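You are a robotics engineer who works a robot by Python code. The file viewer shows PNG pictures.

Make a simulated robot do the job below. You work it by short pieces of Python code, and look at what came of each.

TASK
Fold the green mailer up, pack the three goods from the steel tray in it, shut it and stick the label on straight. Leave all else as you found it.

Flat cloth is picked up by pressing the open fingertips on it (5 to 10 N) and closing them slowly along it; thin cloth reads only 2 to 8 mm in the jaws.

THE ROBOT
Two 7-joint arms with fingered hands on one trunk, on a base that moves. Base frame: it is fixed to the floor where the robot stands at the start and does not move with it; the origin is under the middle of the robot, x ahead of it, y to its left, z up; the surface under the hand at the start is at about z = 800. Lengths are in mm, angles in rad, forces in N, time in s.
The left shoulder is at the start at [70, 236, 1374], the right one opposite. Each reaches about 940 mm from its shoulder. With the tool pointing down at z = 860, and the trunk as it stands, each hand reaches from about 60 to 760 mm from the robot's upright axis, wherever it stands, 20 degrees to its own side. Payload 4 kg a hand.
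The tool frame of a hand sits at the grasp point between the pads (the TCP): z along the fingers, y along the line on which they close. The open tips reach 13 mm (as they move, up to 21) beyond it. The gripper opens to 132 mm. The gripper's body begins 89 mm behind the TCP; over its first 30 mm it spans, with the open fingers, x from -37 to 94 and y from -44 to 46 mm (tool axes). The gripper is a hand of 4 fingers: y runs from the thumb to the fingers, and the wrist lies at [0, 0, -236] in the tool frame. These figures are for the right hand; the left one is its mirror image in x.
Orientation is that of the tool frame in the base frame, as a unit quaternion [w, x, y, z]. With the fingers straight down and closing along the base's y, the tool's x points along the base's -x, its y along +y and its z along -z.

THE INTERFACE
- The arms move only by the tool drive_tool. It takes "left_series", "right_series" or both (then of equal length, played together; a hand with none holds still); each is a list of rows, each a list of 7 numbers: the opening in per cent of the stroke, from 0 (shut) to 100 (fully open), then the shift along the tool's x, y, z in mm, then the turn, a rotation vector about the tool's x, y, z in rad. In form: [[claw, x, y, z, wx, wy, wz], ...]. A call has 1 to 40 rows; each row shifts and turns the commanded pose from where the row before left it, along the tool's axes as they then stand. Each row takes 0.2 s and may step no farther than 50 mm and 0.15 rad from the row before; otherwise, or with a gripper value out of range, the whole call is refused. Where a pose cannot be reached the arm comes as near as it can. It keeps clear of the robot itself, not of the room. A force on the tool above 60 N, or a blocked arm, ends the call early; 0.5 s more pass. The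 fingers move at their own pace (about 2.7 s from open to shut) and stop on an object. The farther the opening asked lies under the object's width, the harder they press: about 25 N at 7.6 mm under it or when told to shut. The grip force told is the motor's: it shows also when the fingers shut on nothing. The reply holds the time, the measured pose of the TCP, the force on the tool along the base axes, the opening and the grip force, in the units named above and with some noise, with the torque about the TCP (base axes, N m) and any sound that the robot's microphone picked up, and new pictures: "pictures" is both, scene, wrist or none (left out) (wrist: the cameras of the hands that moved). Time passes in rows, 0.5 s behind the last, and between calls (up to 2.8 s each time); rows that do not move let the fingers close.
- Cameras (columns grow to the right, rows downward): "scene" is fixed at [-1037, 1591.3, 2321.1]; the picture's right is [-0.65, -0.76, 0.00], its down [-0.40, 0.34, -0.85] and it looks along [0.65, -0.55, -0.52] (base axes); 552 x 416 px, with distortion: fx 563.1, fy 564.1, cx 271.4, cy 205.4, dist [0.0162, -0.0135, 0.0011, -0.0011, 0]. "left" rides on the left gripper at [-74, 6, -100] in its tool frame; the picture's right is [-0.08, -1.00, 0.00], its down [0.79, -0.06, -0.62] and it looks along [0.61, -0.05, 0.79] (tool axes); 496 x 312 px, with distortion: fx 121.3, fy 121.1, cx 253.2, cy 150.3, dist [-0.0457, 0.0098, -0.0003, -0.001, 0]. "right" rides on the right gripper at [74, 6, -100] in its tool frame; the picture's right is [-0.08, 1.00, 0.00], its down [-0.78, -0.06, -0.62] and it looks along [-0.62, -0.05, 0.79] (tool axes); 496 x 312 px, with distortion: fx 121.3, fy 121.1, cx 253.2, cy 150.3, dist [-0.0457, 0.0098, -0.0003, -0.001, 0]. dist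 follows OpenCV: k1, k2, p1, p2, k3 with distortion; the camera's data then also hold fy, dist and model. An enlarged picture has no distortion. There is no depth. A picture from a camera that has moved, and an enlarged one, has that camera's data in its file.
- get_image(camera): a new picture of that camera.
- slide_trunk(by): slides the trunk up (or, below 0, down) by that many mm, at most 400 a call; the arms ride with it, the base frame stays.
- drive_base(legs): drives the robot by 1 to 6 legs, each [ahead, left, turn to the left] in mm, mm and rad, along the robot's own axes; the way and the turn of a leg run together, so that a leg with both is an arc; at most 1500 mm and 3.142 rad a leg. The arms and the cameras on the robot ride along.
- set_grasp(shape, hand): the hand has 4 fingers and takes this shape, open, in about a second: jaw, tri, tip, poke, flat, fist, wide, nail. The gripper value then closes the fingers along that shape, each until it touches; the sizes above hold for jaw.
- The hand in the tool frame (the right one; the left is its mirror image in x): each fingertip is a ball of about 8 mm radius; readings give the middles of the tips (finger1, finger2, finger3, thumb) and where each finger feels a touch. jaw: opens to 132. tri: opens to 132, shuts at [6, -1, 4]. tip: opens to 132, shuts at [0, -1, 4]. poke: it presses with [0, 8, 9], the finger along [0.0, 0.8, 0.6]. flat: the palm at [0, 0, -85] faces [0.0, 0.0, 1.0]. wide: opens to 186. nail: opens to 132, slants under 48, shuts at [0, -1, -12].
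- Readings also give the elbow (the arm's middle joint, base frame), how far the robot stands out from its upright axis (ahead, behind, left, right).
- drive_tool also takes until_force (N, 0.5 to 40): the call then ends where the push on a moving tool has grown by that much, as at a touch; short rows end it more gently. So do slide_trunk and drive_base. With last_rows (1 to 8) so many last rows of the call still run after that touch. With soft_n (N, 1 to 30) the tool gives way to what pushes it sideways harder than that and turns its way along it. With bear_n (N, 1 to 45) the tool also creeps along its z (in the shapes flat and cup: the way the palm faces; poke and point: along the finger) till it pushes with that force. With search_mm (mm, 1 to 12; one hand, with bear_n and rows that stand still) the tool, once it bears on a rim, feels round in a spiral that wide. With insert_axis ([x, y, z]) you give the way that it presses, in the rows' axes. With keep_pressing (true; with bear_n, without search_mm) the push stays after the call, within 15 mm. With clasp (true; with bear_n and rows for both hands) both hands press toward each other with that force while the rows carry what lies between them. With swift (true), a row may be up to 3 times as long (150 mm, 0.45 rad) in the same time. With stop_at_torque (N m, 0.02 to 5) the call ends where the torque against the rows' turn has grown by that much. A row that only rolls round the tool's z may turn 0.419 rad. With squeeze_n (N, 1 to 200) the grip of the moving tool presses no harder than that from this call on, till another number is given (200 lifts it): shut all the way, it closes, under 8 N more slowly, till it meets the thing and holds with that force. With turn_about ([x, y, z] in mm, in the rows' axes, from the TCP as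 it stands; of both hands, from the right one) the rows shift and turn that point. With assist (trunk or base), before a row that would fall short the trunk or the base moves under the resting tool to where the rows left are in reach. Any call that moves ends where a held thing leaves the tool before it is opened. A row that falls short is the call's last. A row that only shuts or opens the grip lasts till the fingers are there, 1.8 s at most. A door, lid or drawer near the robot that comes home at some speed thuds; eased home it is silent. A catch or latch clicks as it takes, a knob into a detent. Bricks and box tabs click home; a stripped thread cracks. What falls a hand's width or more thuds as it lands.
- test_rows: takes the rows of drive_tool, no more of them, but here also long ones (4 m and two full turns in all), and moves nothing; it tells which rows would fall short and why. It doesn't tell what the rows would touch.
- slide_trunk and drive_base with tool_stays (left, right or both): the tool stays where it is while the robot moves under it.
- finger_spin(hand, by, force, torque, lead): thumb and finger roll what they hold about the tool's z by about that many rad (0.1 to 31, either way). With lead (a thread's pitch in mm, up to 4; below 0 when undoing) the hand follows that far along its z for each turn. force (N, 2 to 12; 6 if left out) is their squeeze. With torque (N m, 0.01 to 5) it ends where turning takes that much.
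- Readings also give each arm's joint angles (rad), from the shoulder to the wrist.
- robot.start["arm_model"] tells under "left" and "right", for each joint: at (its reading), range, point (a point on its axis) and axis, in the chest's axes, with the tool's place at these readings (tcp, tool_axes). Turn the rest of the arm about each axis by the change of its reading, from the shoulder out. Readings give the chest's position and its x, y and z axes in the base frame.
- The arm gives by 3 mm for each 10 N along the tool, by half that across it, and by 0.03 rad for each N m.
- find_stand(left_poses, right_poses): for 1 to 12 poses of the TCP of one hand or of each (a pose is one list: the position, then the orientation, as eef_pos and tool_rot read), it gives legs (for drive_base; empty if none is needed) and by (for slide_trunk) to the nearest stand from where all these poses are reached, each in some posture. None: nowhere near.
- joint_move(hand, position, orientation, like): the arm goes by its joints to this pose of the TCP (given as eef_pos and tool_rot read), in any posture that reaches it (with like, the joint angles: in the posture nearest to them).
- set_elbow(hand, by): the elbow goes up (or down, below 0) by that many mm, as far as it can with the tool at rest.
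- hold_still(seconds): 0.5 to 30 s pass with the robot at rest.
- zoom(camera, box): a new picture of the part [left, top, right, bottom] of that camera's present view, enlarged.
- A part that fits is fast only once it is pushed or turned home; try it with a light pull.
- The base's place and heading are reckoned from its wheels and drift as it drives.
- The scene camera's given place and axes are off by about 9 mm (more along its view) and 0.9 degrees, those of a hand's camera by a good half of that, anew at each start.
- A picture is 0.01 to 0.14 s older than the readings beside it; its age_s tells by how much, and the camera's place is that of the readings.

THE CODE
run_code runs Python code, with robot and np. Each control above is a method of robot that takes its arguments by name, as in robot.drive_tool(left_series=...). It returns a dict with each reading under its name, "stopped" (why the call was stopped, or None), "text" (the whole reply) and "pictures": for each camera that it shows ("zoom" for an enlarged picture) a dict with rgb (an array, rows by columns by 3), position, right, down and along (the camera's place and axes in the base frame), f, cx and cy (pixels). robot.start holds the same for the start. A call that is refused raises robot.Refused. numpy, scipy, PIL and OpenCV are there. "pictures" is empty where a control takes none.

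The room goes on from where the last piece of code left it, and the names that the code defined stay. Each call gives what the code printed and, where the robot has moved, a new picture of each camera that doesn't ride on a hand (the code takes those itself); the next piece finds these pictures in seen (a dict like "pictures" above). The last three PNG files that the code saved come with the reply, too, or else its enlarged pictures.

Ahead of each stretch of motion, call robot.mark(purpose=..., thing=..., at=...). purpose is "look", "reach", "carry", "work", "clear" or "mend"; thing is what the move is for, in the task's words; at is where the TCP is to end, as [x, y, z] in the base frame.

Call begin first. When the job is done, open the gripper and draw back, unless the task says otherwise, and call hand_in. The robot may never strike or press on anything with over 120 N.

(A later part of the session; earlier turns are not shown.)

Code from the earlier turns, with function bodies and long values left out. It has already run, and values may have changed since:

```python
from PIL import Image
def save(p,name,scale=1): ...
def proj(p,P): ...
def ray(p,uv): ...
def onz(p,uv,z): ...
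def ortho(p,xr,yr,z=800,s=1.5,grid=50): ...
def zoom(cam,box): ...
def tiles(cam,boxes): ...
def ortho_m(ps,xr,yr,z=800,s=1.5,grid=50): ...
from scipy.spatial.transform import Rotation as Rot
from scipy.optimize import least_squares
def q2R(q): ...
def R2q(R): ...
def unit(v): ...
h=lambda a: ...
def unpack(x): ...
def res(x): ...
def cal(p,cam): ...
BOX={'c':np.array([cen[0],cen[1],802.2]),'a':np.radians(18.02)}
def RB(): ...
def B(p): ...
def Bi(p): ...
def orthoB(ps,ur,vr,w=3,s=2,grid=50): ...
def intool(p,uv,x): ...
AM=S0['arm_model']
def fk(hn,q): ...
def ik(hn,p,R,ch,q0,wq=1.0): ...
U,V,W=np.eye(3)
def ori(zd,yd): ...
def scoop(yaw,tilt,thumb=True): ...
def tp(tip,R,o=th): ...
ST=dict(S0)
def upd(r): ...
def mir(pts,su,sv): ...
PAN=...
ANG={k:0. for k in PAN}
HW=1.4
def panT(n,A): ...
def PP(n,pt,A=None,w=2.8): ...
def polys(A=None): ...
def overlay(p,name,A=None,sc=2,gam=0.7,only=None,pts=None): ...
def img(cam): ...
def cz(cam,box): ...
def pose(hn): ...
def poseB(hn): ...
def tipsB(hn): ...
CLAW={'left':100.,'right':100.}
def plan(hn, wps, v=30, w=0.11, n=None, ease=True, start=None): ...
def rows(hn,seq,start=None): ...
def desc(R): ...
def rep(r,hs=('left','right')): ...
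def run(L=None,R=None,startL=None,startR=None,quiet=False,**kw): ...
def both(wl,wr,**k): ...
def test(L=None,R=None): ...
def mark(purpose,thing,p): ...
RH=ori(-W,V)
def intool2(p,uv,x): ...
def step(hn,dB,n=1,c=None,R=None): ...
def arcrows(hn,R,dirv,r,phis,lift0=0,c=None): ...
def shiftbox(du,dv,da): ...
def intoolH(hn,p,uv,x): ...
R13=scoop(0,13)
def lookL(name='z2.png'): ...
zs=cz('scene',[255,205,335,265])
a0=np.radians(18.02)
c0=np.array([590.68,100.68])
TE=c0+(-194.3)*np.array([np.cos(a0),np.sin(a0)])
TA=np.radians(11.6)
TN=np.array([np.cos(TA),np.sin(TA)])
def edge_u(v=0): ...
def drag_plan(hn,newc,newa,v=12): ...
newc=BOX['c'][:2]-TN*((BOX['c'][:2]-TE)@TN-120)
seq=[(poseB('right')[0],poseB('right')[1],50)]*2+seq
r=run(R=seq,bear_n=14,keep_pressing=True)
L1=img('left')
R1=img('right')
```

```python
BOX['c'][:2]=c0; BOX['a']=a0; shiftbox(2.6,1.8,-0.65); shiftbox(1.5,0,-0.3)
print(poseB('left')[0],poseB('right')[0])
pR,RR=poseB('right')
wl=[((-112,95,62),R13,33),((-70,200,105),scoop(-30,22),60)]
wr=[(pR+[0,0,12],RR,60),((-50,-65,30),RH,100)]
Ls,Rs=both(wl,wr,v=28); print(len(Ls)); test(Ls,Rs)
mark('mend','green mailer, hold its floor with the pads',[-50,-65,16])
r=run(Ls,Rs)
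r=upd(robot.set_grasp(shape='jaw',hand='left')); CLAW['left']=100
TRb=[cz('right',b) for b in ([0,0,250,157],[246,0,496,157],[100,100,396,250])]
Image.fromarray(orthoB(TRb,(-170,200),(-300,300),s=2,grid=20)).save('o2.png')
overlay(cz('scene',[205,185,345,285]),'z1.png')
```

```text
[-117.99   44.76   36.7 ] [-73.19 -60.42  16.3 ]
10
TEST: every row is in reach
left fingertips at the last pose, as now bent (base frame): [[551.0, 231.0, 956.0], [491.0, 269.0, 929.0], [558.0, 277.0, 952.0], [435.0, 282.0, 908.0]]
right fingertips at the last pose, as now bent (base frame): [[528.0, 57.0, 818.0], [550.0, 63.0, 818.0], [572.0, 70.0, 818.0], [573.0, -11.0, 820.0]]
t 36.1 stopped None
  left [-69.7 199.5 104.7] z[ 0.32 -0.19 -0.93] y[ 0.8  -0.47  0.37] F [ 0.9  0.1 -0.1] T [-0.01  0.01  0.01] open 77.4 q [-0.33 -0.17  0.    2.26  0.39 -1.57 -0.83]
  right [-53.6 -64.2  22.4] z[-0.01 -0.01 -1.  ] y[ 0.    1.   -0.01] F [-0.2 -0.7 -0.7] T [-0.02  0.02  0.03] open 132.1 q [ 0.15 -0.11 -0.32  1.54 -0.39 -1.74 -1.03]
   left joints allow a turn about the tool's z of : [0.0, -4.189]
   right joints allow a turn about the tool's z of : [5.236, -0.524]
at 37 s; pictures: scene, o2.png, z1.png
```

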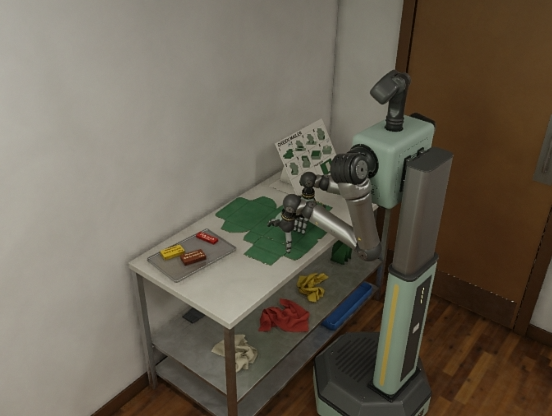

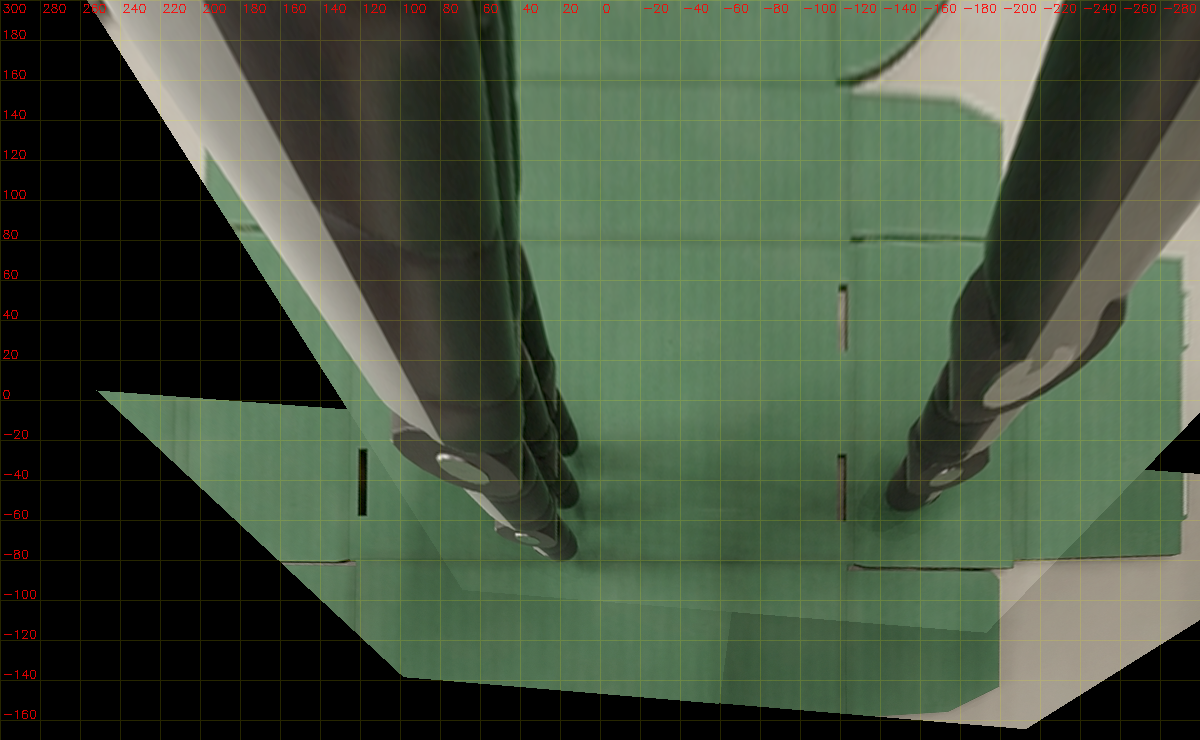

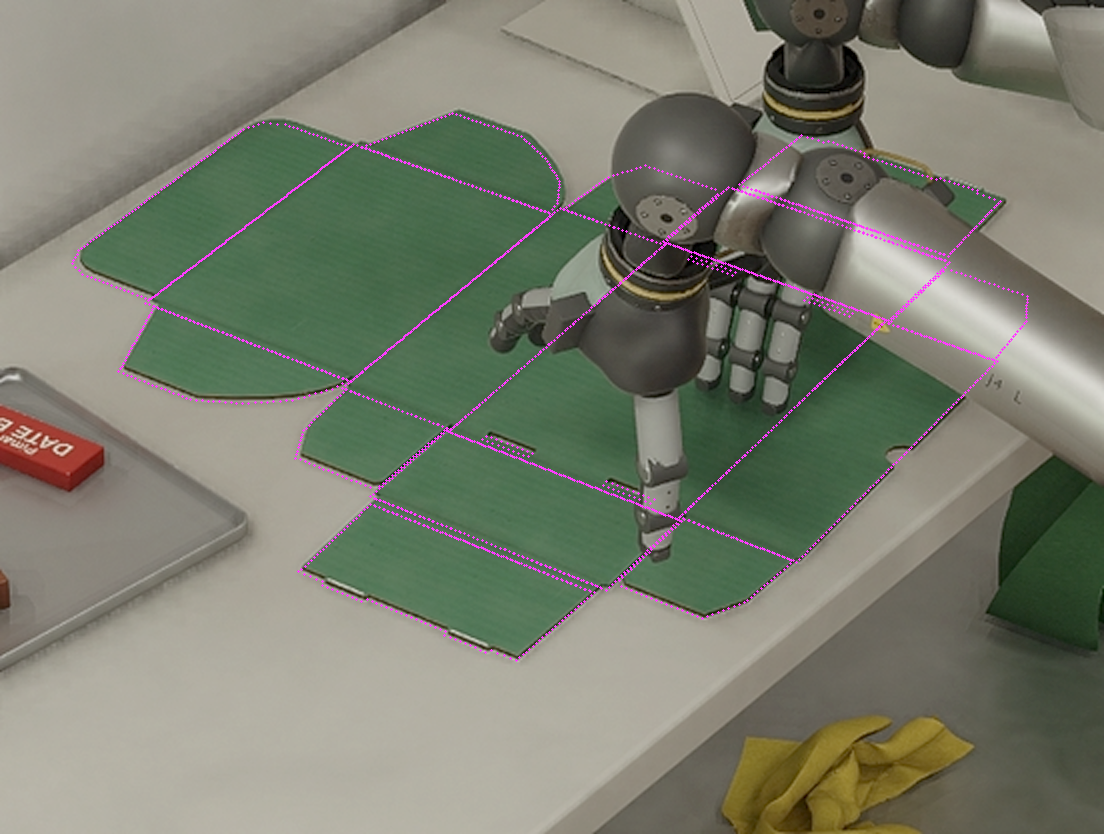

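```python
shiftbox(-0.3,-1.5,-0.4)
def chest(): return np.array(ST['chest position']),np.array(ST['chest axes']).T
def chk(hn,poses,q0=None,show=True):
    q=np.array(ST[hn+'_joint angles']) if q0 is None else q0
    for p,R in poses:
        q,e,el=ik(hn,B(p),RB()@R,chest(),q)
        if show: print('  ',np.round(p),round(e,1),q,'elbow',Bi(el).round(),'wrist',(p-236*R[:,2]).round())
    return q
def rot(ax,deg): return Rot.from_rotvec(unit(ax)*np.radians(deg)).as_matrix()
old=dict(c=BOX['c'].copy(),a=BOX['a'])
newc=BOX['c'][:2]-TN*((BOX['c'][:2]-TE)@TN-50)
BOX['c'][:2]=newc; BOX['a']=TA
print('robot axis',Bi([88,15.7,800]), 'tray corner', Bi(old['c']+Rot.from_euler('z',old['a']).apply([125,262,0])))
TJ=np.array([0,-39.5,3.5])
print('R hold'); chk('right',[(np.array([-50,-65,16.]),RH),(np.array([-54,-65,15.]),rot(-V,14)@RH),(np.array([15,-65,16.]),RH)])
print('L back wall')
Rsc=scoop(-90,55)
ps=[tp((185,185,10),Rsc,TJ),tp((185,100,10),Rsc,TJ)]
for ph in (30,60,90,115):
    tip=np.array([79.2,100,1.4])+rot(-V,ph)@np.array([100,0,-10.]); ps.append(tp(tip,rot(-V,ph*0.3)@Rsc@rot(W,ph*0.5),TJ)); print(desc(ps[-1][1]))
q=chk('left',ps)
print('L front wall'); q=chk('left',[tp((-145,100,-12),scoop(0,35),TJ),tp((-58,100,58),scoop(0,28),TJ)],np.array(AM['left']['at']))
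q=chk('left',[tp((-145,100,-12),scoop(-45,50),TJ),tp((-58,100,58),scoop(-45,40),TJ)],q)
BOX.update(c=old['c'].copy(),a=old['a'])
```

```text
robot axis [-366.42   17.13   -0.9 ] tray corner [248.16 272.02   0.  ]
R hold
   [-50. -65.  16.] 0.0 [-0.22  0.04 -0.46  1.94 -0.36 -1.74 -0.84] elbow [-370. -219.  227.] wrist [-50. -65. 252.]
   [-54. -65.  15.] 0.0 [-0.09  0.41 -0.84  2.04 -0.25 -1.5  -0.49] elbow [-342. -339.  244.] wrist [-111.  -65.  244.]
   [ 15. -65.  16.] 0.0 [-0.06 -0.03 -0.42  1.78 -0.29 -1.74 -0.95] elbow [-314. -202.  224.] wrist [ 15. -65. 252.]
L back wall
z[ 0.09 -0.82 -0.57] y[-0.38 -0.55  0.74]
z[ 0.18 -0.82 -0.55] y[-0.69 -0.5   0.52]
z[ 0.26 -0.82 -0.51] y[-0.89 -0.41  0.2 ]
z[ 0.32 -0.82 -0.47] y[-0.94 -0.31 -0.11]
   [185. 165.  44.] 0.0 [ 0.62 -0.31  1.16  1.18 -0.02 -1.94 -2.25] elbow [-82. 152. 304.] wrist [185. 359. 180.]
   [185.  80.  44.] 0.0 [ 0.57 -0.37  0.82  1.13  0.8  -1.87 -2.8 ] elbow [-96. 126. 305.] wrist [185. 274. 180.]
   [156.  81.  74.] 46.3 [ 0.51 -0.37  0.75  1.29  0.66 -1.98 -2.97] elbow [-111.  126.  294.] wrist [134. 274. 208.]
   [110.  83. 105.] 89.3 [ 0.81 -0.37  1.9   1.07 -1.44 -1.98 -2.07] elbow [-58. 129. 334.] wrist [ 68. 277. 234.]
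   [ 53.  87. 111.] 126.8 [ 0.82 -0.37  2.21  1.18 -1.44 -1.98 -2.75] elbow [-62. 125. 332.] wrist [ -8. 280. 232.]
   [ 8. 91. 93.] 143.4 [ 0.75 -0.37  2.17  1.14 -1.44 -1.98 -2.97] elbow [-78. 127. 317.] wrist [-69. 284. 205.]
L front wall
   [-115.  100.   14.] 0.0 [-0.65  0.26 -0.89  2.09  1.07 -0.62 -0.14] elbow [-468.  330.  289.] wrist [-250.  100.  207.]
   [-25. 100.  80.] 0.0 [-0.44 -0.04 -0.72  2.22  1.43 -0.96 -0.85] elbow [-409.  224.  248.] wrist [-136.  100.  288.]
   [-129.   84.   21.] 0.0 [-0.57  0.83 -0.91  2.1   0.38 -0.29  0.15] elbow [-381.  495.  348.] wrist [-257.  212.  172.]
   [-38.  80.  86.] 0.0 [-0.29  0.87 -0.78  2.32 -0.05 -0.81  0.52] elbow [-308.  502.  336.] wrist [-145.  187.  267.]
at 37 s; pictures: none, as the robot has not moved
```

```python
BOX['c'][:2]=newc; BOX['a']=TA
FJ=np.array([0,38,5.])
def ikm(hn,p,R,n=8):
    rg=np.array(AM[hn]['range']); rs=np.random.RandomState(0); out=[]
    for i in range(n):
        q0=np.array([rs.uniform(-.3,.9),rs.uniform(-.2,1.2),rs.uniform(-1.4,.8),rs.uniform(.8,2),rs.uniform(-1,1),rs.uniform(-1.6,1.6),rs.uniform(-2.5,2.5)])
        q,e,el=ik(hn,B(p),RB()@R,chest(),q0); out.append((e,-np.min(np.minimum(q-rg[:,0],rg[:,1]-q)),q,el))
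    out.sort(key=lambda o:(round(o[0]),o[1])); return out
for yaw,tilt in ((-90,50),(-75,50)):
    Rsc=scoop(yaw,tilt,False); print(yaw,tilt)
    ps=[tp((195,190,10),Rsc,FJ),tp((195,100,10),Rsc,FJ)]
    for ph in (30,60,90,115):
        tip=np.array([79.2,100,1.4])+rot(-V,ph)@np.array([112,0,-10.]); ps.append(tp(tip,rot(-V,ph*0.6)@Rsc@rot(W,ph*0.3),FJ)); print(desc(ps[-1][1]))
    o=ikm('left',*ps[0]); chk('left',ps,o[0][2])
BOX.update(c=old['c'].copy(),a=old['a'])
```

```text
-90 50
z[ 0.2  -0.77 -0.61] y[ 0.38  0.63 -0.67]
z[ 0.38 -0.77 -0.52] y[ 0.68  0.61 -0.41]
z[ 0.52 -0.77 -0.38] y[ 0.82  0.57 -0.03]
z[ 0.6  -0.77 -0.23] y[0.79 0.53 0.3 ]
   [195. 169.  42.] 0.0 [ 1.11  0.8  -1.89  1.17 -0.37  0.69 -2.49] elbow [-32. 454. 448.] wrist [195. 350. 194.]
   [195.  79.  42.] 0.0 [ 1.1   0.68 -1.84  1.23 -0.36  0.54 -2.4 ] elbow [-14. 420. 434.] wrist [195. 260. 194.]
   [166.  80.  77.] 0.0 [ 1.09  0.88 -1.88  1.61 -0.14  0.21 -2.74] elbow [-51. 478. 453.] wrist [119. 260. 222.]
   [116.  81. 111.] 17.0 [ 1.44  0.83 -2.54  1.87  0.45 -0.06 -2.97] elbow [-21. 469. 515.] wrist [ 27. 261. 234.]
   [ 55.  82. 117.] 147.1 [ 1.63  0.67 -2.54  2.15  0.2  -0.56 -2.97] elbow [ 18. 422. 564.] wrist [-67. 263. 206.]
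   [ 8. 84. 97.] 114.1 [ 1.24  0.12 -2.54  2.16 -1.44 -1.98 -1.49] elbow [ 38. 243. 437.] wrist [-134.  264.  151.]
-75 50
z[ 0.39 -0.74 -0.55] y[ 0.22  0.65 -0.72]
z[ 0.54 -0.74 -0.4 ] y[ 0.54  0.67 -0.51]
z[ 0.64 -0.74 -0.22] y[ 0.72  0.67 -0.17]
z[ 0.67 -0.74 -0.05] y[0.74 0.66 0.16]
   [200. 170.  42.] 0.0 [ 0.77  0.9  -1.35  1.34 -0.52  0.37 -2.5 ] elbow [-90. 485. 406.] wrist [154. 345. 194.]
   [200.  80.  42.] 0.0 [ 0.78  0.77 -1.35  1.38 -0.5   0.21 -2.44] elbow [-70. 449. 385.] wrist [154. 255. 194.]
   [171.  79.  79.] 0.0 [ 0.66  0.93 -1.38  1.7  -0.17  0.02 -2.8 ] elbow [-114.  493.  393.] wrist [ 79. 253. 209.]
   [121.  78. 115.] 7.3 [ 1.28  0.82 -2.54  1.87  0.75 -0.18 -2.97] elbow [-31. 467. 477.] wrist [ -6. 253. 210.]
   [ 59.  78. 121.] 124.1 [ 0.84  0.59 -2.54  1.19  1.39  0.14 -2.97] elbow [-63. 407. 355.] wrist [-92. 253. 172.]
   [ 10.  79. 101.] 153.8 [ 0.25  0.04 -0.5   0.06  1.44  1.98 -2.97] elbow [-169.  236.  243.] wrist [-149.  253.  112.]
at 37 s; pictures: none, as the robot has not moved
```

```python
def ik(hn,p,R,ch,q0,wq=1.0):
    cp,cR=ch; pl=cR.T@(p-cp); Rl=cR.T@R; rg=np.array(AM[hn]['range']); mid=rg.mean(1); hw=(rg[:,1]-rg[:,0])/2
    q0=np.clip(q0,rg[:,0]+.04,rg[:,1]-.04)
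    def f(q):
        a,b,_=fk(hn,q); return np.r_[a-pl,300*Rot.from_matrix(b@Rl.T).as_rotvec(),0.5*wq*(q-q0),1.5*((q-mid)/hw)**4]
    s=least_squares(f,q0,bounds=(rg[:,0]+.02,rg[:,1]-.02),max_nfev=100)
    return s.x,np.linalg.norm(s.fun[:6]),cp+cR@fk(hn,s.x)[2][3]
BOX['c'][:2]=newc; BOX['a']=TA
for thumb in (False,True):
  for yaw,tilt in ((-90,50),(-75,50)):
    Rsc=scoop(yaw,tilt,thumb); print(thumb,yaw,tilt); o=TJ if thumb else FJ
    ps=[tp((195,190,10),Rsc,o),tp((195,100,10),Rsc,o)]
    for ph in (30,60,90,115):
        tip=np.array([79.2,100,1.4])+rot(-V,ph)@np.array([112,0,-10.]); ps.append(tp(tip,rot(-V,ph*0.6)@Rsc@rot(W,ph*0.3),o))
    chk('left',ps,np.array([.6,.2,0,1.2,-.8,-1.6,-2.3 if thumb else .8]))
BOX.update(c=old['c'].copy(),a=old['a'])
```

```text
False -90 50
   [195. 169.  42.] 0.0 [ 0.57 -0.26  0.89  1.17  0.45 -1.9   0.6 ] elbow [-88. 163. 296.] wrist [195. 350. 194.]
   [195.  79.  42.] 0.0 [ 0.58 -0.34  0.7   1.08  1.01 -1.82  0.23] elbow [-87. 132. 308.] wrist [195. 260. 194.]
   [166.  80.  77.] 0.1 [ 0.38 -0.38  0.51  1.42  1.41 -1.98 -0.42] elbow [-145.  119.  279.] wrist [119. 260. 222.]
   [116.  81. 111.] 54.5 [ 0.11 -0.38  0.22  1.86  1.45 -1.99 -0.59] elbow [-226.  119.  253.] wrist [ 27. 261. 234.]
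   [ 55.  82. 117.] 104.7 [-0.12 -0.38  0.08  2.18  1.45 -1.99 -0.87] elbow [-299.  121.  248.] wrist [-67. 263. 206.]
   [ 8. 84. 97.] 160.8 [-0.24 -0.38  0.02  2.32  1.45 -1.99 -1.17] elbow [-340.  123.  252.] wrist [-134.  264.  151.]
False -75 50
   [200. 170.  42.] 0.0 [ 0.71 -0.37  1.52  1.26 -0.9  -1.83  1.68] elbow [-73. 131. 319.] wrist [154. 345. 194.]
   [200.  80.  42.] 1.6 [ 0.6  -0.38  1.32  1.12 -1.45 -1.61  2.34] elbow [-97. 130. 302.] wrist [154. 255. 194.]
   [171.  79.  79.] 0.0 [ 0.04  0.15  0.16  1.57 -1.23 -0.47  2.74] elbow [-233.  299.  232.] wrist [ 79. 253. 209.]
   [121.  78. 115.] 0.0 [-0.25  0.23  0.08  1.87 -0.94 -0.26  2.36] elbow [-330.  332.  238.] wrist [ -6. 253. 210.]
   [ 59.  78. 121.] 0.0 [-0.51  0.26  0.01  1.94 -0.68  0.05  1.83] elbow [-411.  349.  265.] wrist [-92. 253. 172.]
   [ 10.  79. 101.] 0.0 [-0.6   0.35 -0.14  1.82 -0.47  0.41  1.42] elbow [-432.  375.  285.] wrist [-149.  253.  112.]
True -90 50
   [195. 167.  43.] 0.0 [ 0.65 -0.31  1.24  1.17 -0.44 -1.9  -1.89] elbow [-76. 152. 308.] wrist [195. 348. 194.]
   [195.  77.  43.] 0.0 [ 0.67 -0.38  1.33  1.06 -1.08 -1.82 -1.28] elbow [-79. 129. 316.] wrist [195. 258. 194.]
   [165.  78.  77.] 43.3 [ 0.83 -0.38  1.81  1.1  -1.45 -1.99 -1.61] elbow [-50. 126. 343.] wrist [119. 258. 222.]
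   [116.  79. 111.] 83.3 [ 1.07 -0.38  2.55  1.47 -1.45 -1.99 -2.62] elbow [-17. 111. 393.] wrist [ 27. 259. 234.]
   [ 55.  80. 116.] 111.3 [ 1.02 -0.38  2.55  1.41 -1.45 -1.99 -2.98] elbow [-27. 112. 378.] wrist [-68. 261. 205.]
   [ 8. 82. 96.] 184.5 [ 0.85 -0.38  2.37  1.18 -1.45 -1.95 -2.98] elbow [-59. 118. 339.] wrist [-134.  263.  150.]
True -75 50
   [201. 168.  43.] 0.0 [ 0.71 -0.37  1.53  1.25 -0.94 -1.83 -1.43] elbow [-73. 132. 319.] wrist [154. 343. 194.]
   [201.  78.  43.] 1.4 [ 0.59 -0.38  1.31  1.12 -1.45 -1.6  -0.79] elbow [-98. 130. 301.] wrist [154. 253. 194.]
   [171.  77.  79.] 0.0 [ 0.03  0.27  0.01  1.59 -1.12 -0.38 -0.32] elbow [-232.  335.  239.] wrist [ 80. 251. 209.]
   [121.  76. 115.] 0.0 [-0.25  0.38 -0.07  1.89 -0.77 -0.2  -0.7 ] elbow [-322.  378.  252.] wrist [ -6. 251. 210.]
   [ 58.  76. 121.] 0.0 [-0.5   0.43 -0.15  1.95 -0.46  0.09 -1.22] elbow [-395.  398.  279.] wrist [-92. 251. 172.]
   [  9.  77. 101.] 0.0 [-0.54  0.57 -0.41  1.83 -0.11  0.45 -1.56] elbow [-396.  433.  300.] wrist [-149.  251.  112.]
at 37 s; pictures: none, as the robot has not moved
```

```python
BOX['c'][:2]=newc; BOX['a']=TA
for thumb in (False,True):
  for yaw,tilt in ((-90,50),(-75,50)):
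    Rsc=scoop(yaw,tilt,thumb); print(thumb,yaw,tilt); o=TJ if thumb else FJ
    ps=[tp((195,190,10),Rsc,o),tp((195,100,10),Rsc,o)]
    for ph in (30,60,90,115):
        tip=np.array([79.2,100,1.4])+rot(-V,ph)@np.array([112,0,-10.]); ps.append(tp(tip,rot(-V,ph*0.6)@Rsc@rot(W,ph*0.3),o))
    chk('left',ps,np.array([.4,.5,-.3,1.2,-1.1,-.6,0 if thumb else 2.8]))
BOX.update(c=old['c'].copy(),a=old['a'])
```

```text
False -90 50
   [195. 169.  42.] 0.0 [ 0.62  0.55 -0.51  0.83 -1.38  0.06  2.98] elbow [-70. 396. 341.] wrist [195. 350. 194.]
   [195.  79.  42.] 0.0 [ 0.53  0.31 -0.2   0.88 -1.42 -0.31  2.98] elbow [-79. 331. 302.] wrist [195. 260. 194.]
   [166.  80.  77.] 0.0 [ 0.23  0.46 -0.23  1.48 -1.19 -0.22  2.85] elbow [-170.  386.  273.] wrist [119. 260. 222.]
   [116.  81. 111.] 0.0 [-0.11  0.49 -0.12  1.85 -0.97 -0.24  2.46] elbow [-271.  405.  262.] wrist [ 27. 261. 234.]
   [ 55.  82. 117.] 0.0 [-0.44  0.46 -0.08  2.01 -0.69 -0.1   1.87] elbow [-374.  407.  277.] wrist [-67. 263. 206.]
   [ 8. 84. 97.] 0.0 [-0.59  0.55 -0.24  1.95 -0.36  0.2   1.42] elbow [-408.  432.  305.] wrist [-134.  264.  151.]
False -75 50
   [200. 170.  42.] 8.5 [ 0.34  0.31  0.19  1.02 -1.45 -0.45  2.98] elbow [-133.  347.  274.] wrist [154. 345. 194.]
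   [200.  80.  42.] 0.5 [ 0.32  0.06  0.33  1.13 -1.45 -0.74  2.98] elbow [-142.  265.  254.] wrist [154. 255. 194.]
   [171.  79.  79.] 0.0 [ 0.03  0.21  0.09  1.58 -1.18 -0.42  2.78] elbow [-233.  317.  235.] wrist [ 79. 253. 209.]
   [121.  78. 115.] 0.0 [-0.25  0.24  0.07  1.87 -0.93 -0.25  2.37] elbow [-330.  336.  239.] wrist [ -6. 253. 210.]
   [ 59.  78. 121.] 0.0 [-0.51  0.27  0.01  1.94 -0.67  0.05  1.84] elbow [-411.  351.  265.] wrist [-92. 253. 172.]
   [ 10.  79. 101.] 0.0 [-0.6   0.36 -0.15  1.82 -0.46  0.41  1.42] elbow [-431.  377.  285.] wrist [-149.  253.  112.]
True -90 50
   [195. 167.  43.] 0.0 [ 0.76  0.71 -1.08  1.01 -1.04  0.44  0.14] elbow [-61. 435. 381.] wrist [195. 348. 194.]
   [195.  77.  43.] 0.0 [ 0.8   0.64 -1.21  1.13 -0.87  0.36  0.35] elbow [-47. 410. 375.] wrist [195. 258. 194.]
   [165.  78.  77.] 0.0 [ 0.63  0.86 -1.16  1.58 -0.56  0.13  0.12] elbow [-105.  477.  380.] wrist [119. 258. 222.]
   [116.  79. 111.] 0.0 [ 0.43  1.03 -1.16  1.91 -0.21 -0.04 -0.28] elbow [-162.  520.  393.] wrist [ 27. 259. 234.]
   [ 55.  80. 116.] 0.0 [ 0.18  1.08 -1.21  2.03  0.21 -0.03 -0.89] elbow [-213.  534.  388.] wrist [-68. 261. 205.]
   [ 8. 82. 96.] 0.0 [ 0.01  1.   -1.28  1.94  0.49  0.18 -1.36] elbow [-248.  522.  361.] wrist [-134.  263.  150.]
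True -75 50
   [201. 168.  43.] 0.0 [ 0.44  0.72 -0.63  1.24 -0.99  0.14  0.28] elbow [-126.  449.  337.] wrist [154. 343. 194.]
   [201.  78.  43.] 0.0 [ 0.5   0.64 -0.81  1.32 -0.84  0.05  0.42] elbow [-107.  423.  328.] wrist [154. 253. 194.]
   [171.  77.  79.] 0.0 [ 0.29  0.8  -0.79  1.68 -0.5  -0.05  0.12] elbow [-168.  470.  331.] wrist [ 80. 251. 209.]
   [121.  76. 115.] 0.0 [ 0.06  0.91 -0.82  1.92 -0.11 -0.07 -0.34] elbow [-225.  503.  344.] wrist [ -6. 251. 210.]
   [ 58.  76. 121.] 0.0 [-0.12  0.93 -0.94  1.96  0.28  0.11 -0.89] elbow [-269.  509.  344.] wrist [-92. 251. 172.]
   [  9.  77. 101.] 0.0 [-0.18  0.85 -1.08  1.81  0.52  0.4  -1.26] elbow [-292.  492.  325.] wrist [-149.  251.  112.]
at 37 s; pictures: none, as the robot has not moved
```

```python
seq=plan('right',[((-50,-64,16.5),RH,100)],v=4,ease=False); seq+=[seq[-1]]*4
mark('work','green mailer, slide it to the table edge',[-198,-55,16])
r=run(R=seq,bear_n=14,keep_pressing=True); print(ST['right_fingertips'])
seq=drag_plan('right',newc,TA,v=16); print(len(seq),seq[-1][0]); test(R=seq)
r=run(R=seq,bear_n=14,keep_pressing=True)
BOX['c'][:2]=newc; BOX['a']=TA
print(poseB('right')[0],poseB('left')[0])
TRb=[cz('right',b) for b in ([0,0,250,157],[246,0,496,157],[100,100,396,250])]
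Image.fromarray(orthoB(TRb,(-170,200),(-300,300),s=2,grid=20)).save('o2.png')
overlay(cz('scene',[215,195,365,305]),'z1.png')
```

```text
t 38.7 stopped None
  left [-72.1 201.1 104.7] z[ 0.33 -0.18 -0.93] y[ 0.8  -0.46  0.37] F [1.1 0.4 0.3] T [-0.   -0.04 -0.01] open 131.7 q [-0.33 -0.16  0.    2.25  0.39 -1.57 -0.83]
  right [-50.5 -63.8  13.7] z[ 0.    0.01 -1.  ] y[-0.01  1.    0.01] F [-4.6 -0.5 14.3] T [0.14 0.06 0.07] open 131.5 q [ 0.15 -0.11 -0.32  1.51 -0.39 -1.69 -1.03]
   left_mean force : [0.0, 0.23, 0.02]
   right_mean force : [-4.51, -2.05, 15.2]
   right_still pressing with : 14
   right_touch : [[22.7, 75.1, 11.2], [-0.4, 75.1, 11.1], [-22.8, 75.6, 10.7], [-0.5, -77.1, 10.4]]
   right joints allow a turn about the tool's z of : [5.411, -1.222]
[[22.7, 75.4, 4.5], [-0.3, 74.7, 4.9], [-23.0, 74.5, 4.8], [-0.2, -76.9, 3.5]]
12 [-202.18  -46.13   13.7 ]
TEST: every row is in reach
right fingertips at the last pose, as now bent (base frame): [[376.0, 70.0, 802.0], [398.0, 74.0, 802.0], [421.0, 79.0, 802.0], [429.0, -74.0, 805.0]]
t 41.5 stopped None
  left [-70.4 201.4 104.6] z[ 0.32 -0.18 -0.93] y[ 0.8  -0.46  0.37] F [-0.1 -0.6 -0.6] T [ 0.01 -0.    0.03] open 131.7 q [-0.33 -0.16  0.    2.25  0.39 -1.57 -0.83]
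  right [-197.6  -45.3   12.6] z[ 0.01  0.   -1.  ] y[0.08 1.   0.  ] F [ 4.9 -0.7 11.9] T [ 0.04 -0.08 -0.01] open 130.5 q [-0.21  0.05 -0.47  1.93 -0.37 -1.71 -0.82]
   right_still pressing with : 14
   right_touch : [[23.3, 74.1, 11.1], [-0.4, 73.2, 11.6], [-22.7, 74.1, 11.5], [-0.1, -74.8, 11.8]]
   right joints allow a turn about the tool's z of : [4.712, -1.92]
[-45.99 -62.53  12.6 ] [ 58.92 194.42 104.6 ]
at 41 s; pictures: scene, o2.png, z1.png
```

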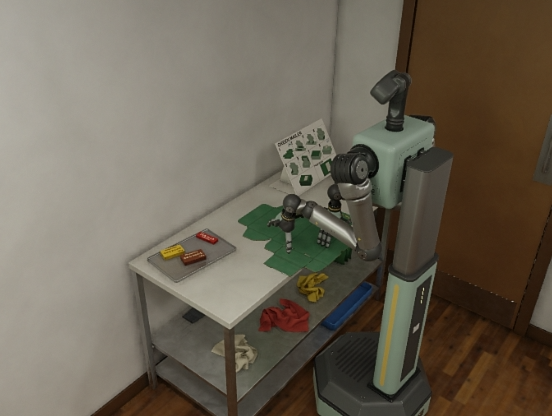

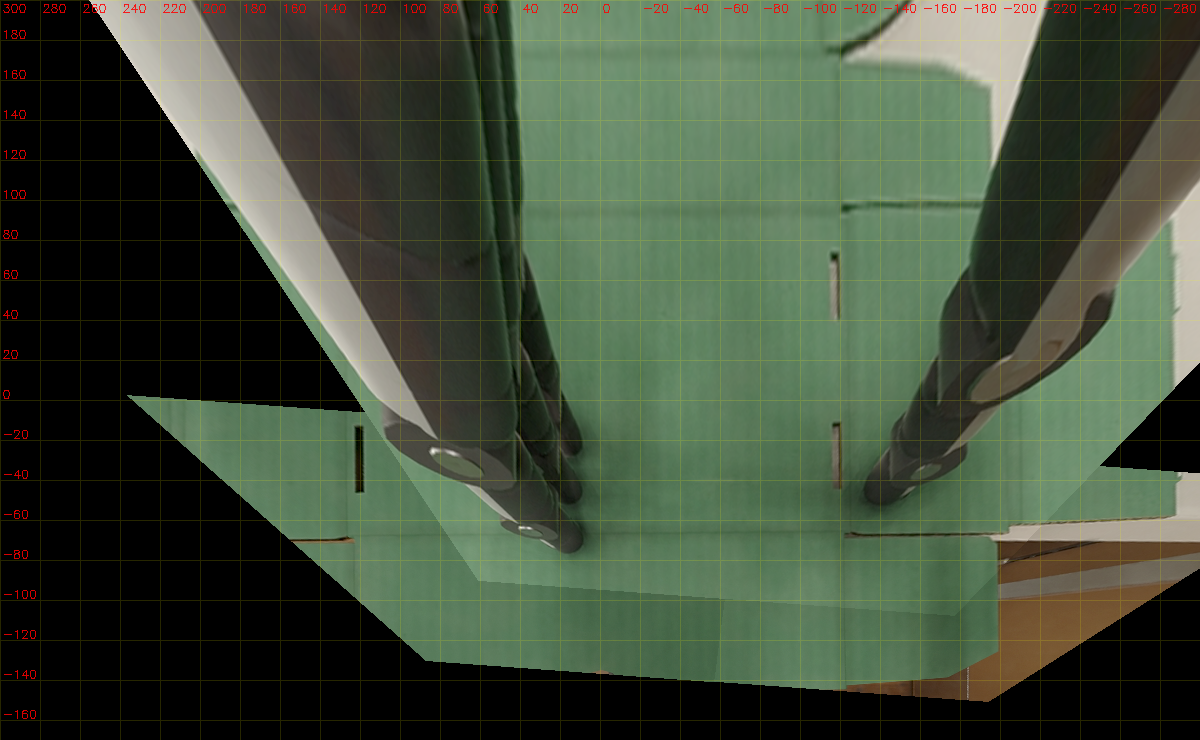

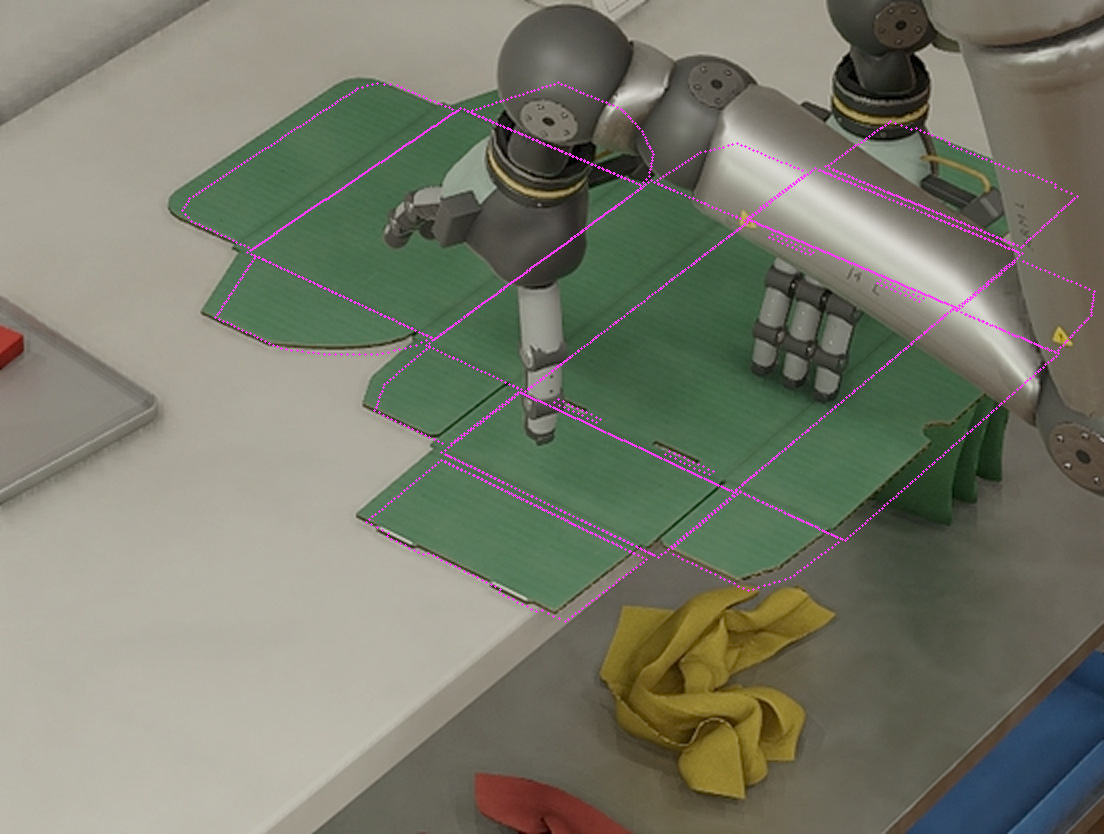

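```python
shiftbox(13.3,2.2,0.35)
zs=cz('scene',[255,250,315,295]); save(zs,'z1.png',2)
Image.fromarray(orthoB([zs],(-170,0),(100,380),w=0,s=4,grid=10)).save('o1.png')
zr=cz('right',[0,90,120,170]); Image.fromarray(orthoB([zr],(-120,0),(-380,-160),w=0,s=4,grid=10)).save('o2.png')
print(edge_u(-250),edge_u(0),edge_u(300))
```

```text
-64.82836314964192 -63.30118105817697 -61.468562548419065
at 41 s; pictures: z1.png, o1.png, o2.png
```

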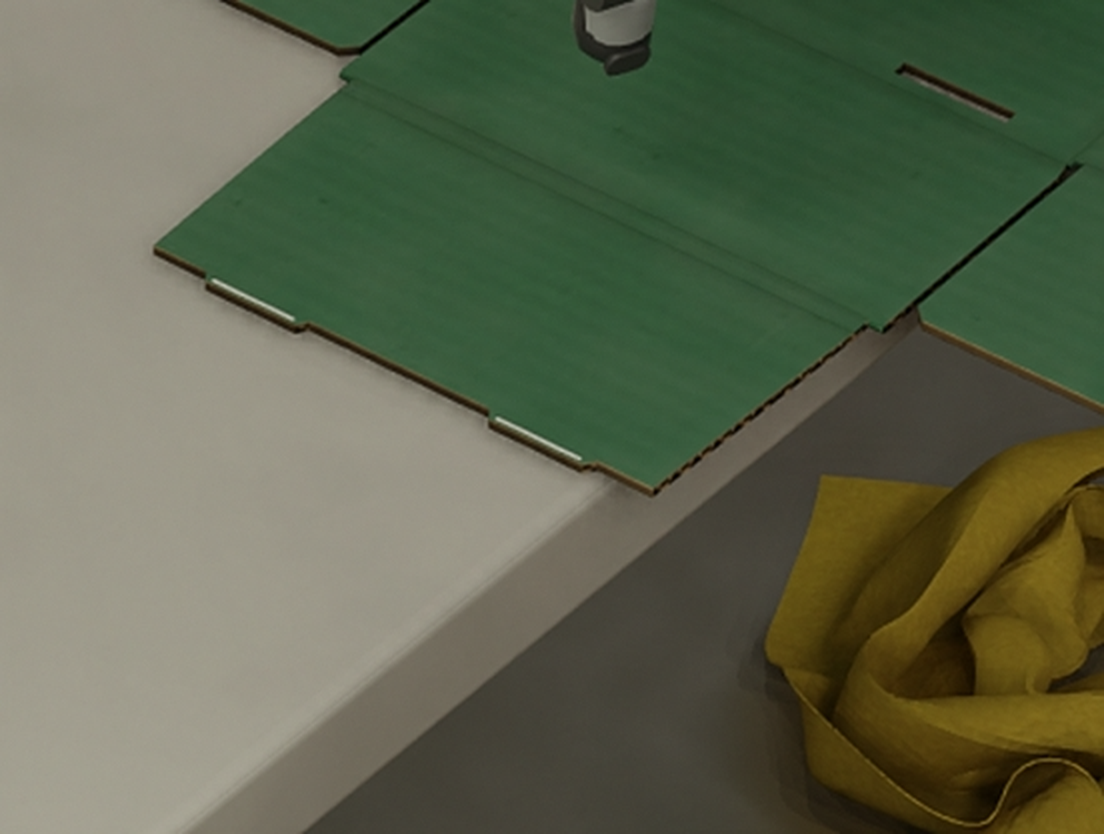

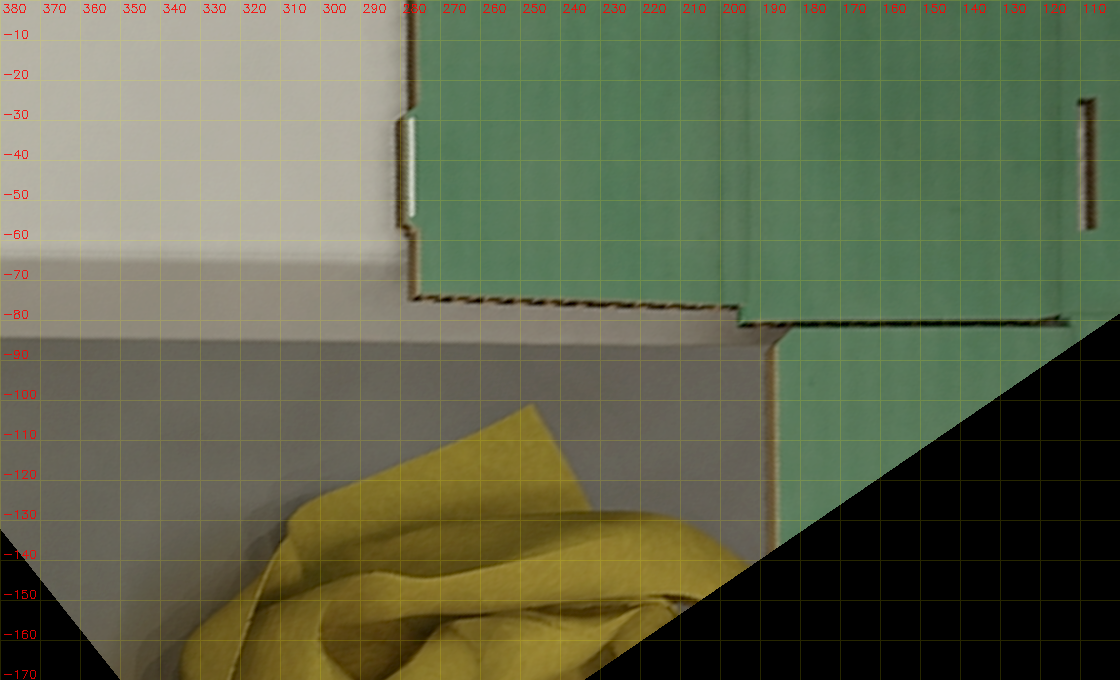

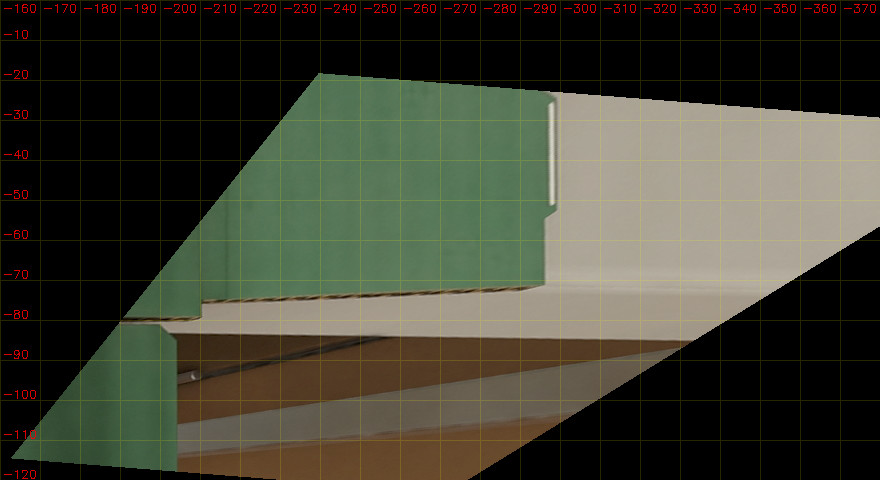

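```python
EU=-68.
def rock(hn,a0_,a1_,n,start=None):
    p,R=start or poseB(hn); piv=np.array([EU,0,0]); out=[]
    for a in np.linspace(0,a1_-a0_,n+1)[1:]:
        Q=rot(-V,a); out.append((piv+Q@(p-piv),Q@R,CLAW[hn]))
    return out
pR0=poseB('right'); print(pR0[0])
seq=[(*pR0,100)]*2+rock('right',0,14,6); seq+=[seq[-1]]
mark('work','green mailer, tip it up over the table edge',seq[-1][0])
r=run(R=seq,bear_n=20,keep_pressing=True)
TILT={'a':14.}
_panT=panT
def panT(n,A):
    par,hg,_=PAN[n]
    if par is None:
        Q=rot(-V,A['base']); piv=np.array([EU,0,0]); return Q,piv-Q@piv
    R,t=panT(par,A); p=np.array([*hg[0],HW]); Ri=Rot.from_rotvec(np.array([*hg[1],0.])*np.radians(A[n])).as_matrix()
    return R@Ri,t+R@(p-Ri@p)
ANG['base']=14; ANG['K']=-20
zs=cz('scene',[215,195,335,285]); overlay(zs,'z1.png')
R1=img('right'); overlay(R1,'o1.png')
```

```text
[-59.69 -64.37  12.6 ]
t 43.6 stopped None
  left [ 46.4 191.8 104.8] z[ 0.34 -0.16 -0.93] y[ 0.84 -0.4   0.38] F [-0.6 -0.2 -0.3] T [-0.01  0.02 -0.01] open 131.7 q [-0.33 -0.16  0.    2.25  0.39 -1.57 -0.83]
  right [-64.5 -63.3  13.5] z[ 0.24  0.01 -0.97] y[-0.    1.    0.01] F [ 5.3 -0.  21.7] T [-0.07  0.08  0.08] open 131.6 q [-0.09  0.41 -0.84  2.04 -0.29 -1.49 -0.46]
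   right_still pressing with : 20
   right_touch : [[24.6, 78.6, 11.7], [0.4, 73.5, 12.3], None, [1.5, -76.5, 10.8]]
   right joints allow a turn about the tool's z of : [4.887, -3.665]
at 44 s; pictures: scene, z1.png, o1.png
```

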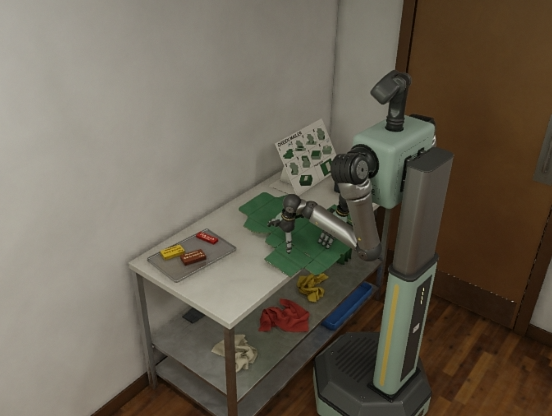

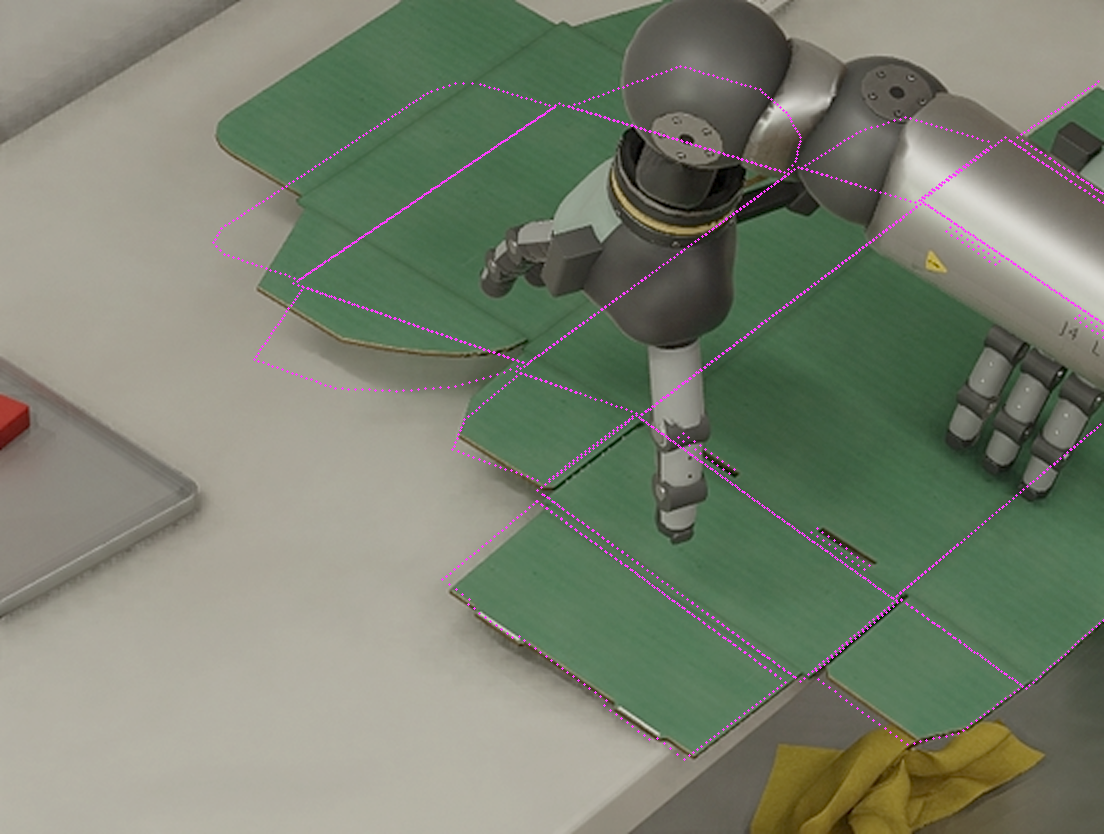

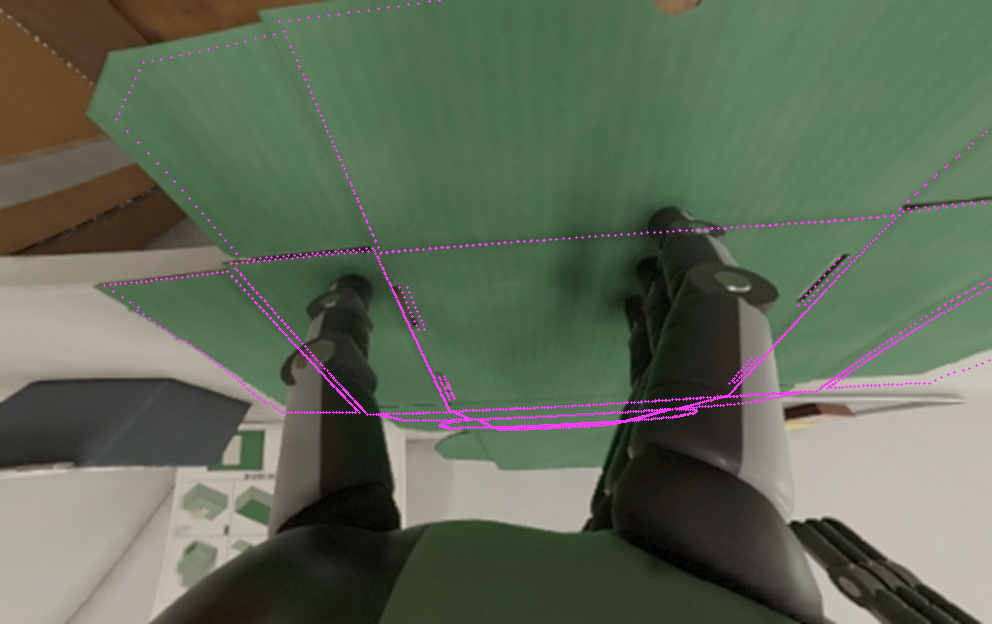

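```python
def fit(obs,free,move=True,prior=0.02):
    # obs: (pic,(px,py) at 2x,panel,flat point)
    c_,a_=BOX['c'].copy(),BOX['a']; A0=dict(ANG)
    def setx(x):
        BOX['c']=c_.copy(); BOX['a']=a_
        if move: shiftbox(*x[-3:])
        for i,k in enumerate(free): ANG[k]=A0[k]+x[i]
    def f(x):
        setx(x); r=[]
        for p,uv,n,pt in obs:
            Pw=B(PP(n,pt)); sc=((Pw-p['position'])@p['along'])/p['f']
            r+=list((proj(p,Pw)[0]-np.array(h(uv)))*sc)
        return np.r_[r,prior*x]
    s=least_squares(f,np.zeros(len(free)+3*move),diff_step=None,x_scale=1,loss='soft_l1'); setx(s.x)
    print({k:round(ANG[k],1) for k in free},'move',s.x[len(free):],'res',s.fun[:2*len(obs)].round(1))
ANG['K']=-3
keep=dict(c=BOX['c'].copy(),a=BOX['a'])
fit([(zs,(258,288),'dL',(280,181)),(zs,(341,336),'dL',(226,181)),(zs,(298,202),'lid',(312,112.5)),(zs,(459,436),'eKL',(139,195)),(zs,(449,590),'iL',(73.4,284)),(zs,(692,755),'iL',(-73.4,284)),(zs,(918,738),'eFL',(-139,195)),(zs,(642,422),'base',(80,121)),(zs,(906,597),'base',(-80,121)),(zs,(563,22),'lid',(312,-112.5)),(zs,(820,529),'base',(-25.8,114.7))],['base','K','lid','oL','F'])
BOX.update(keep)
print(PP('K',[(79.2,121),(157,121)],w=0),PP('lid',[(312,112)],w=0),PP('dL',[(226,181)],w=0),PP('iL',[(73,284)],w=0))
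```

```text
{'base': np.float64(11.1), 'K': np.float64(-2.0), 'lid': np.float64(-1.1), 'oL': np.float64(0.1), 'F': np.float64(-0.2)} move [-1.92 -2.85  0.22] res [-0.2 -0.  -0.5  1.  -0.6 -0.8 -0.4 -0.9 -0.3 -0.6  0.7  0.8 -0.3 -0.1  1.1  0.9 -0.3 -1.1  0.4  0.3  1.4  0.3]
[[ 76.38 121.    28.45]
 [153.18 121.    40.85]] [306.63 112.    62.51] [221.47 181.    50.5 ] [ 70.26 284.    27.64]
at 44 s; pictures: none, as the robot has not moved
```

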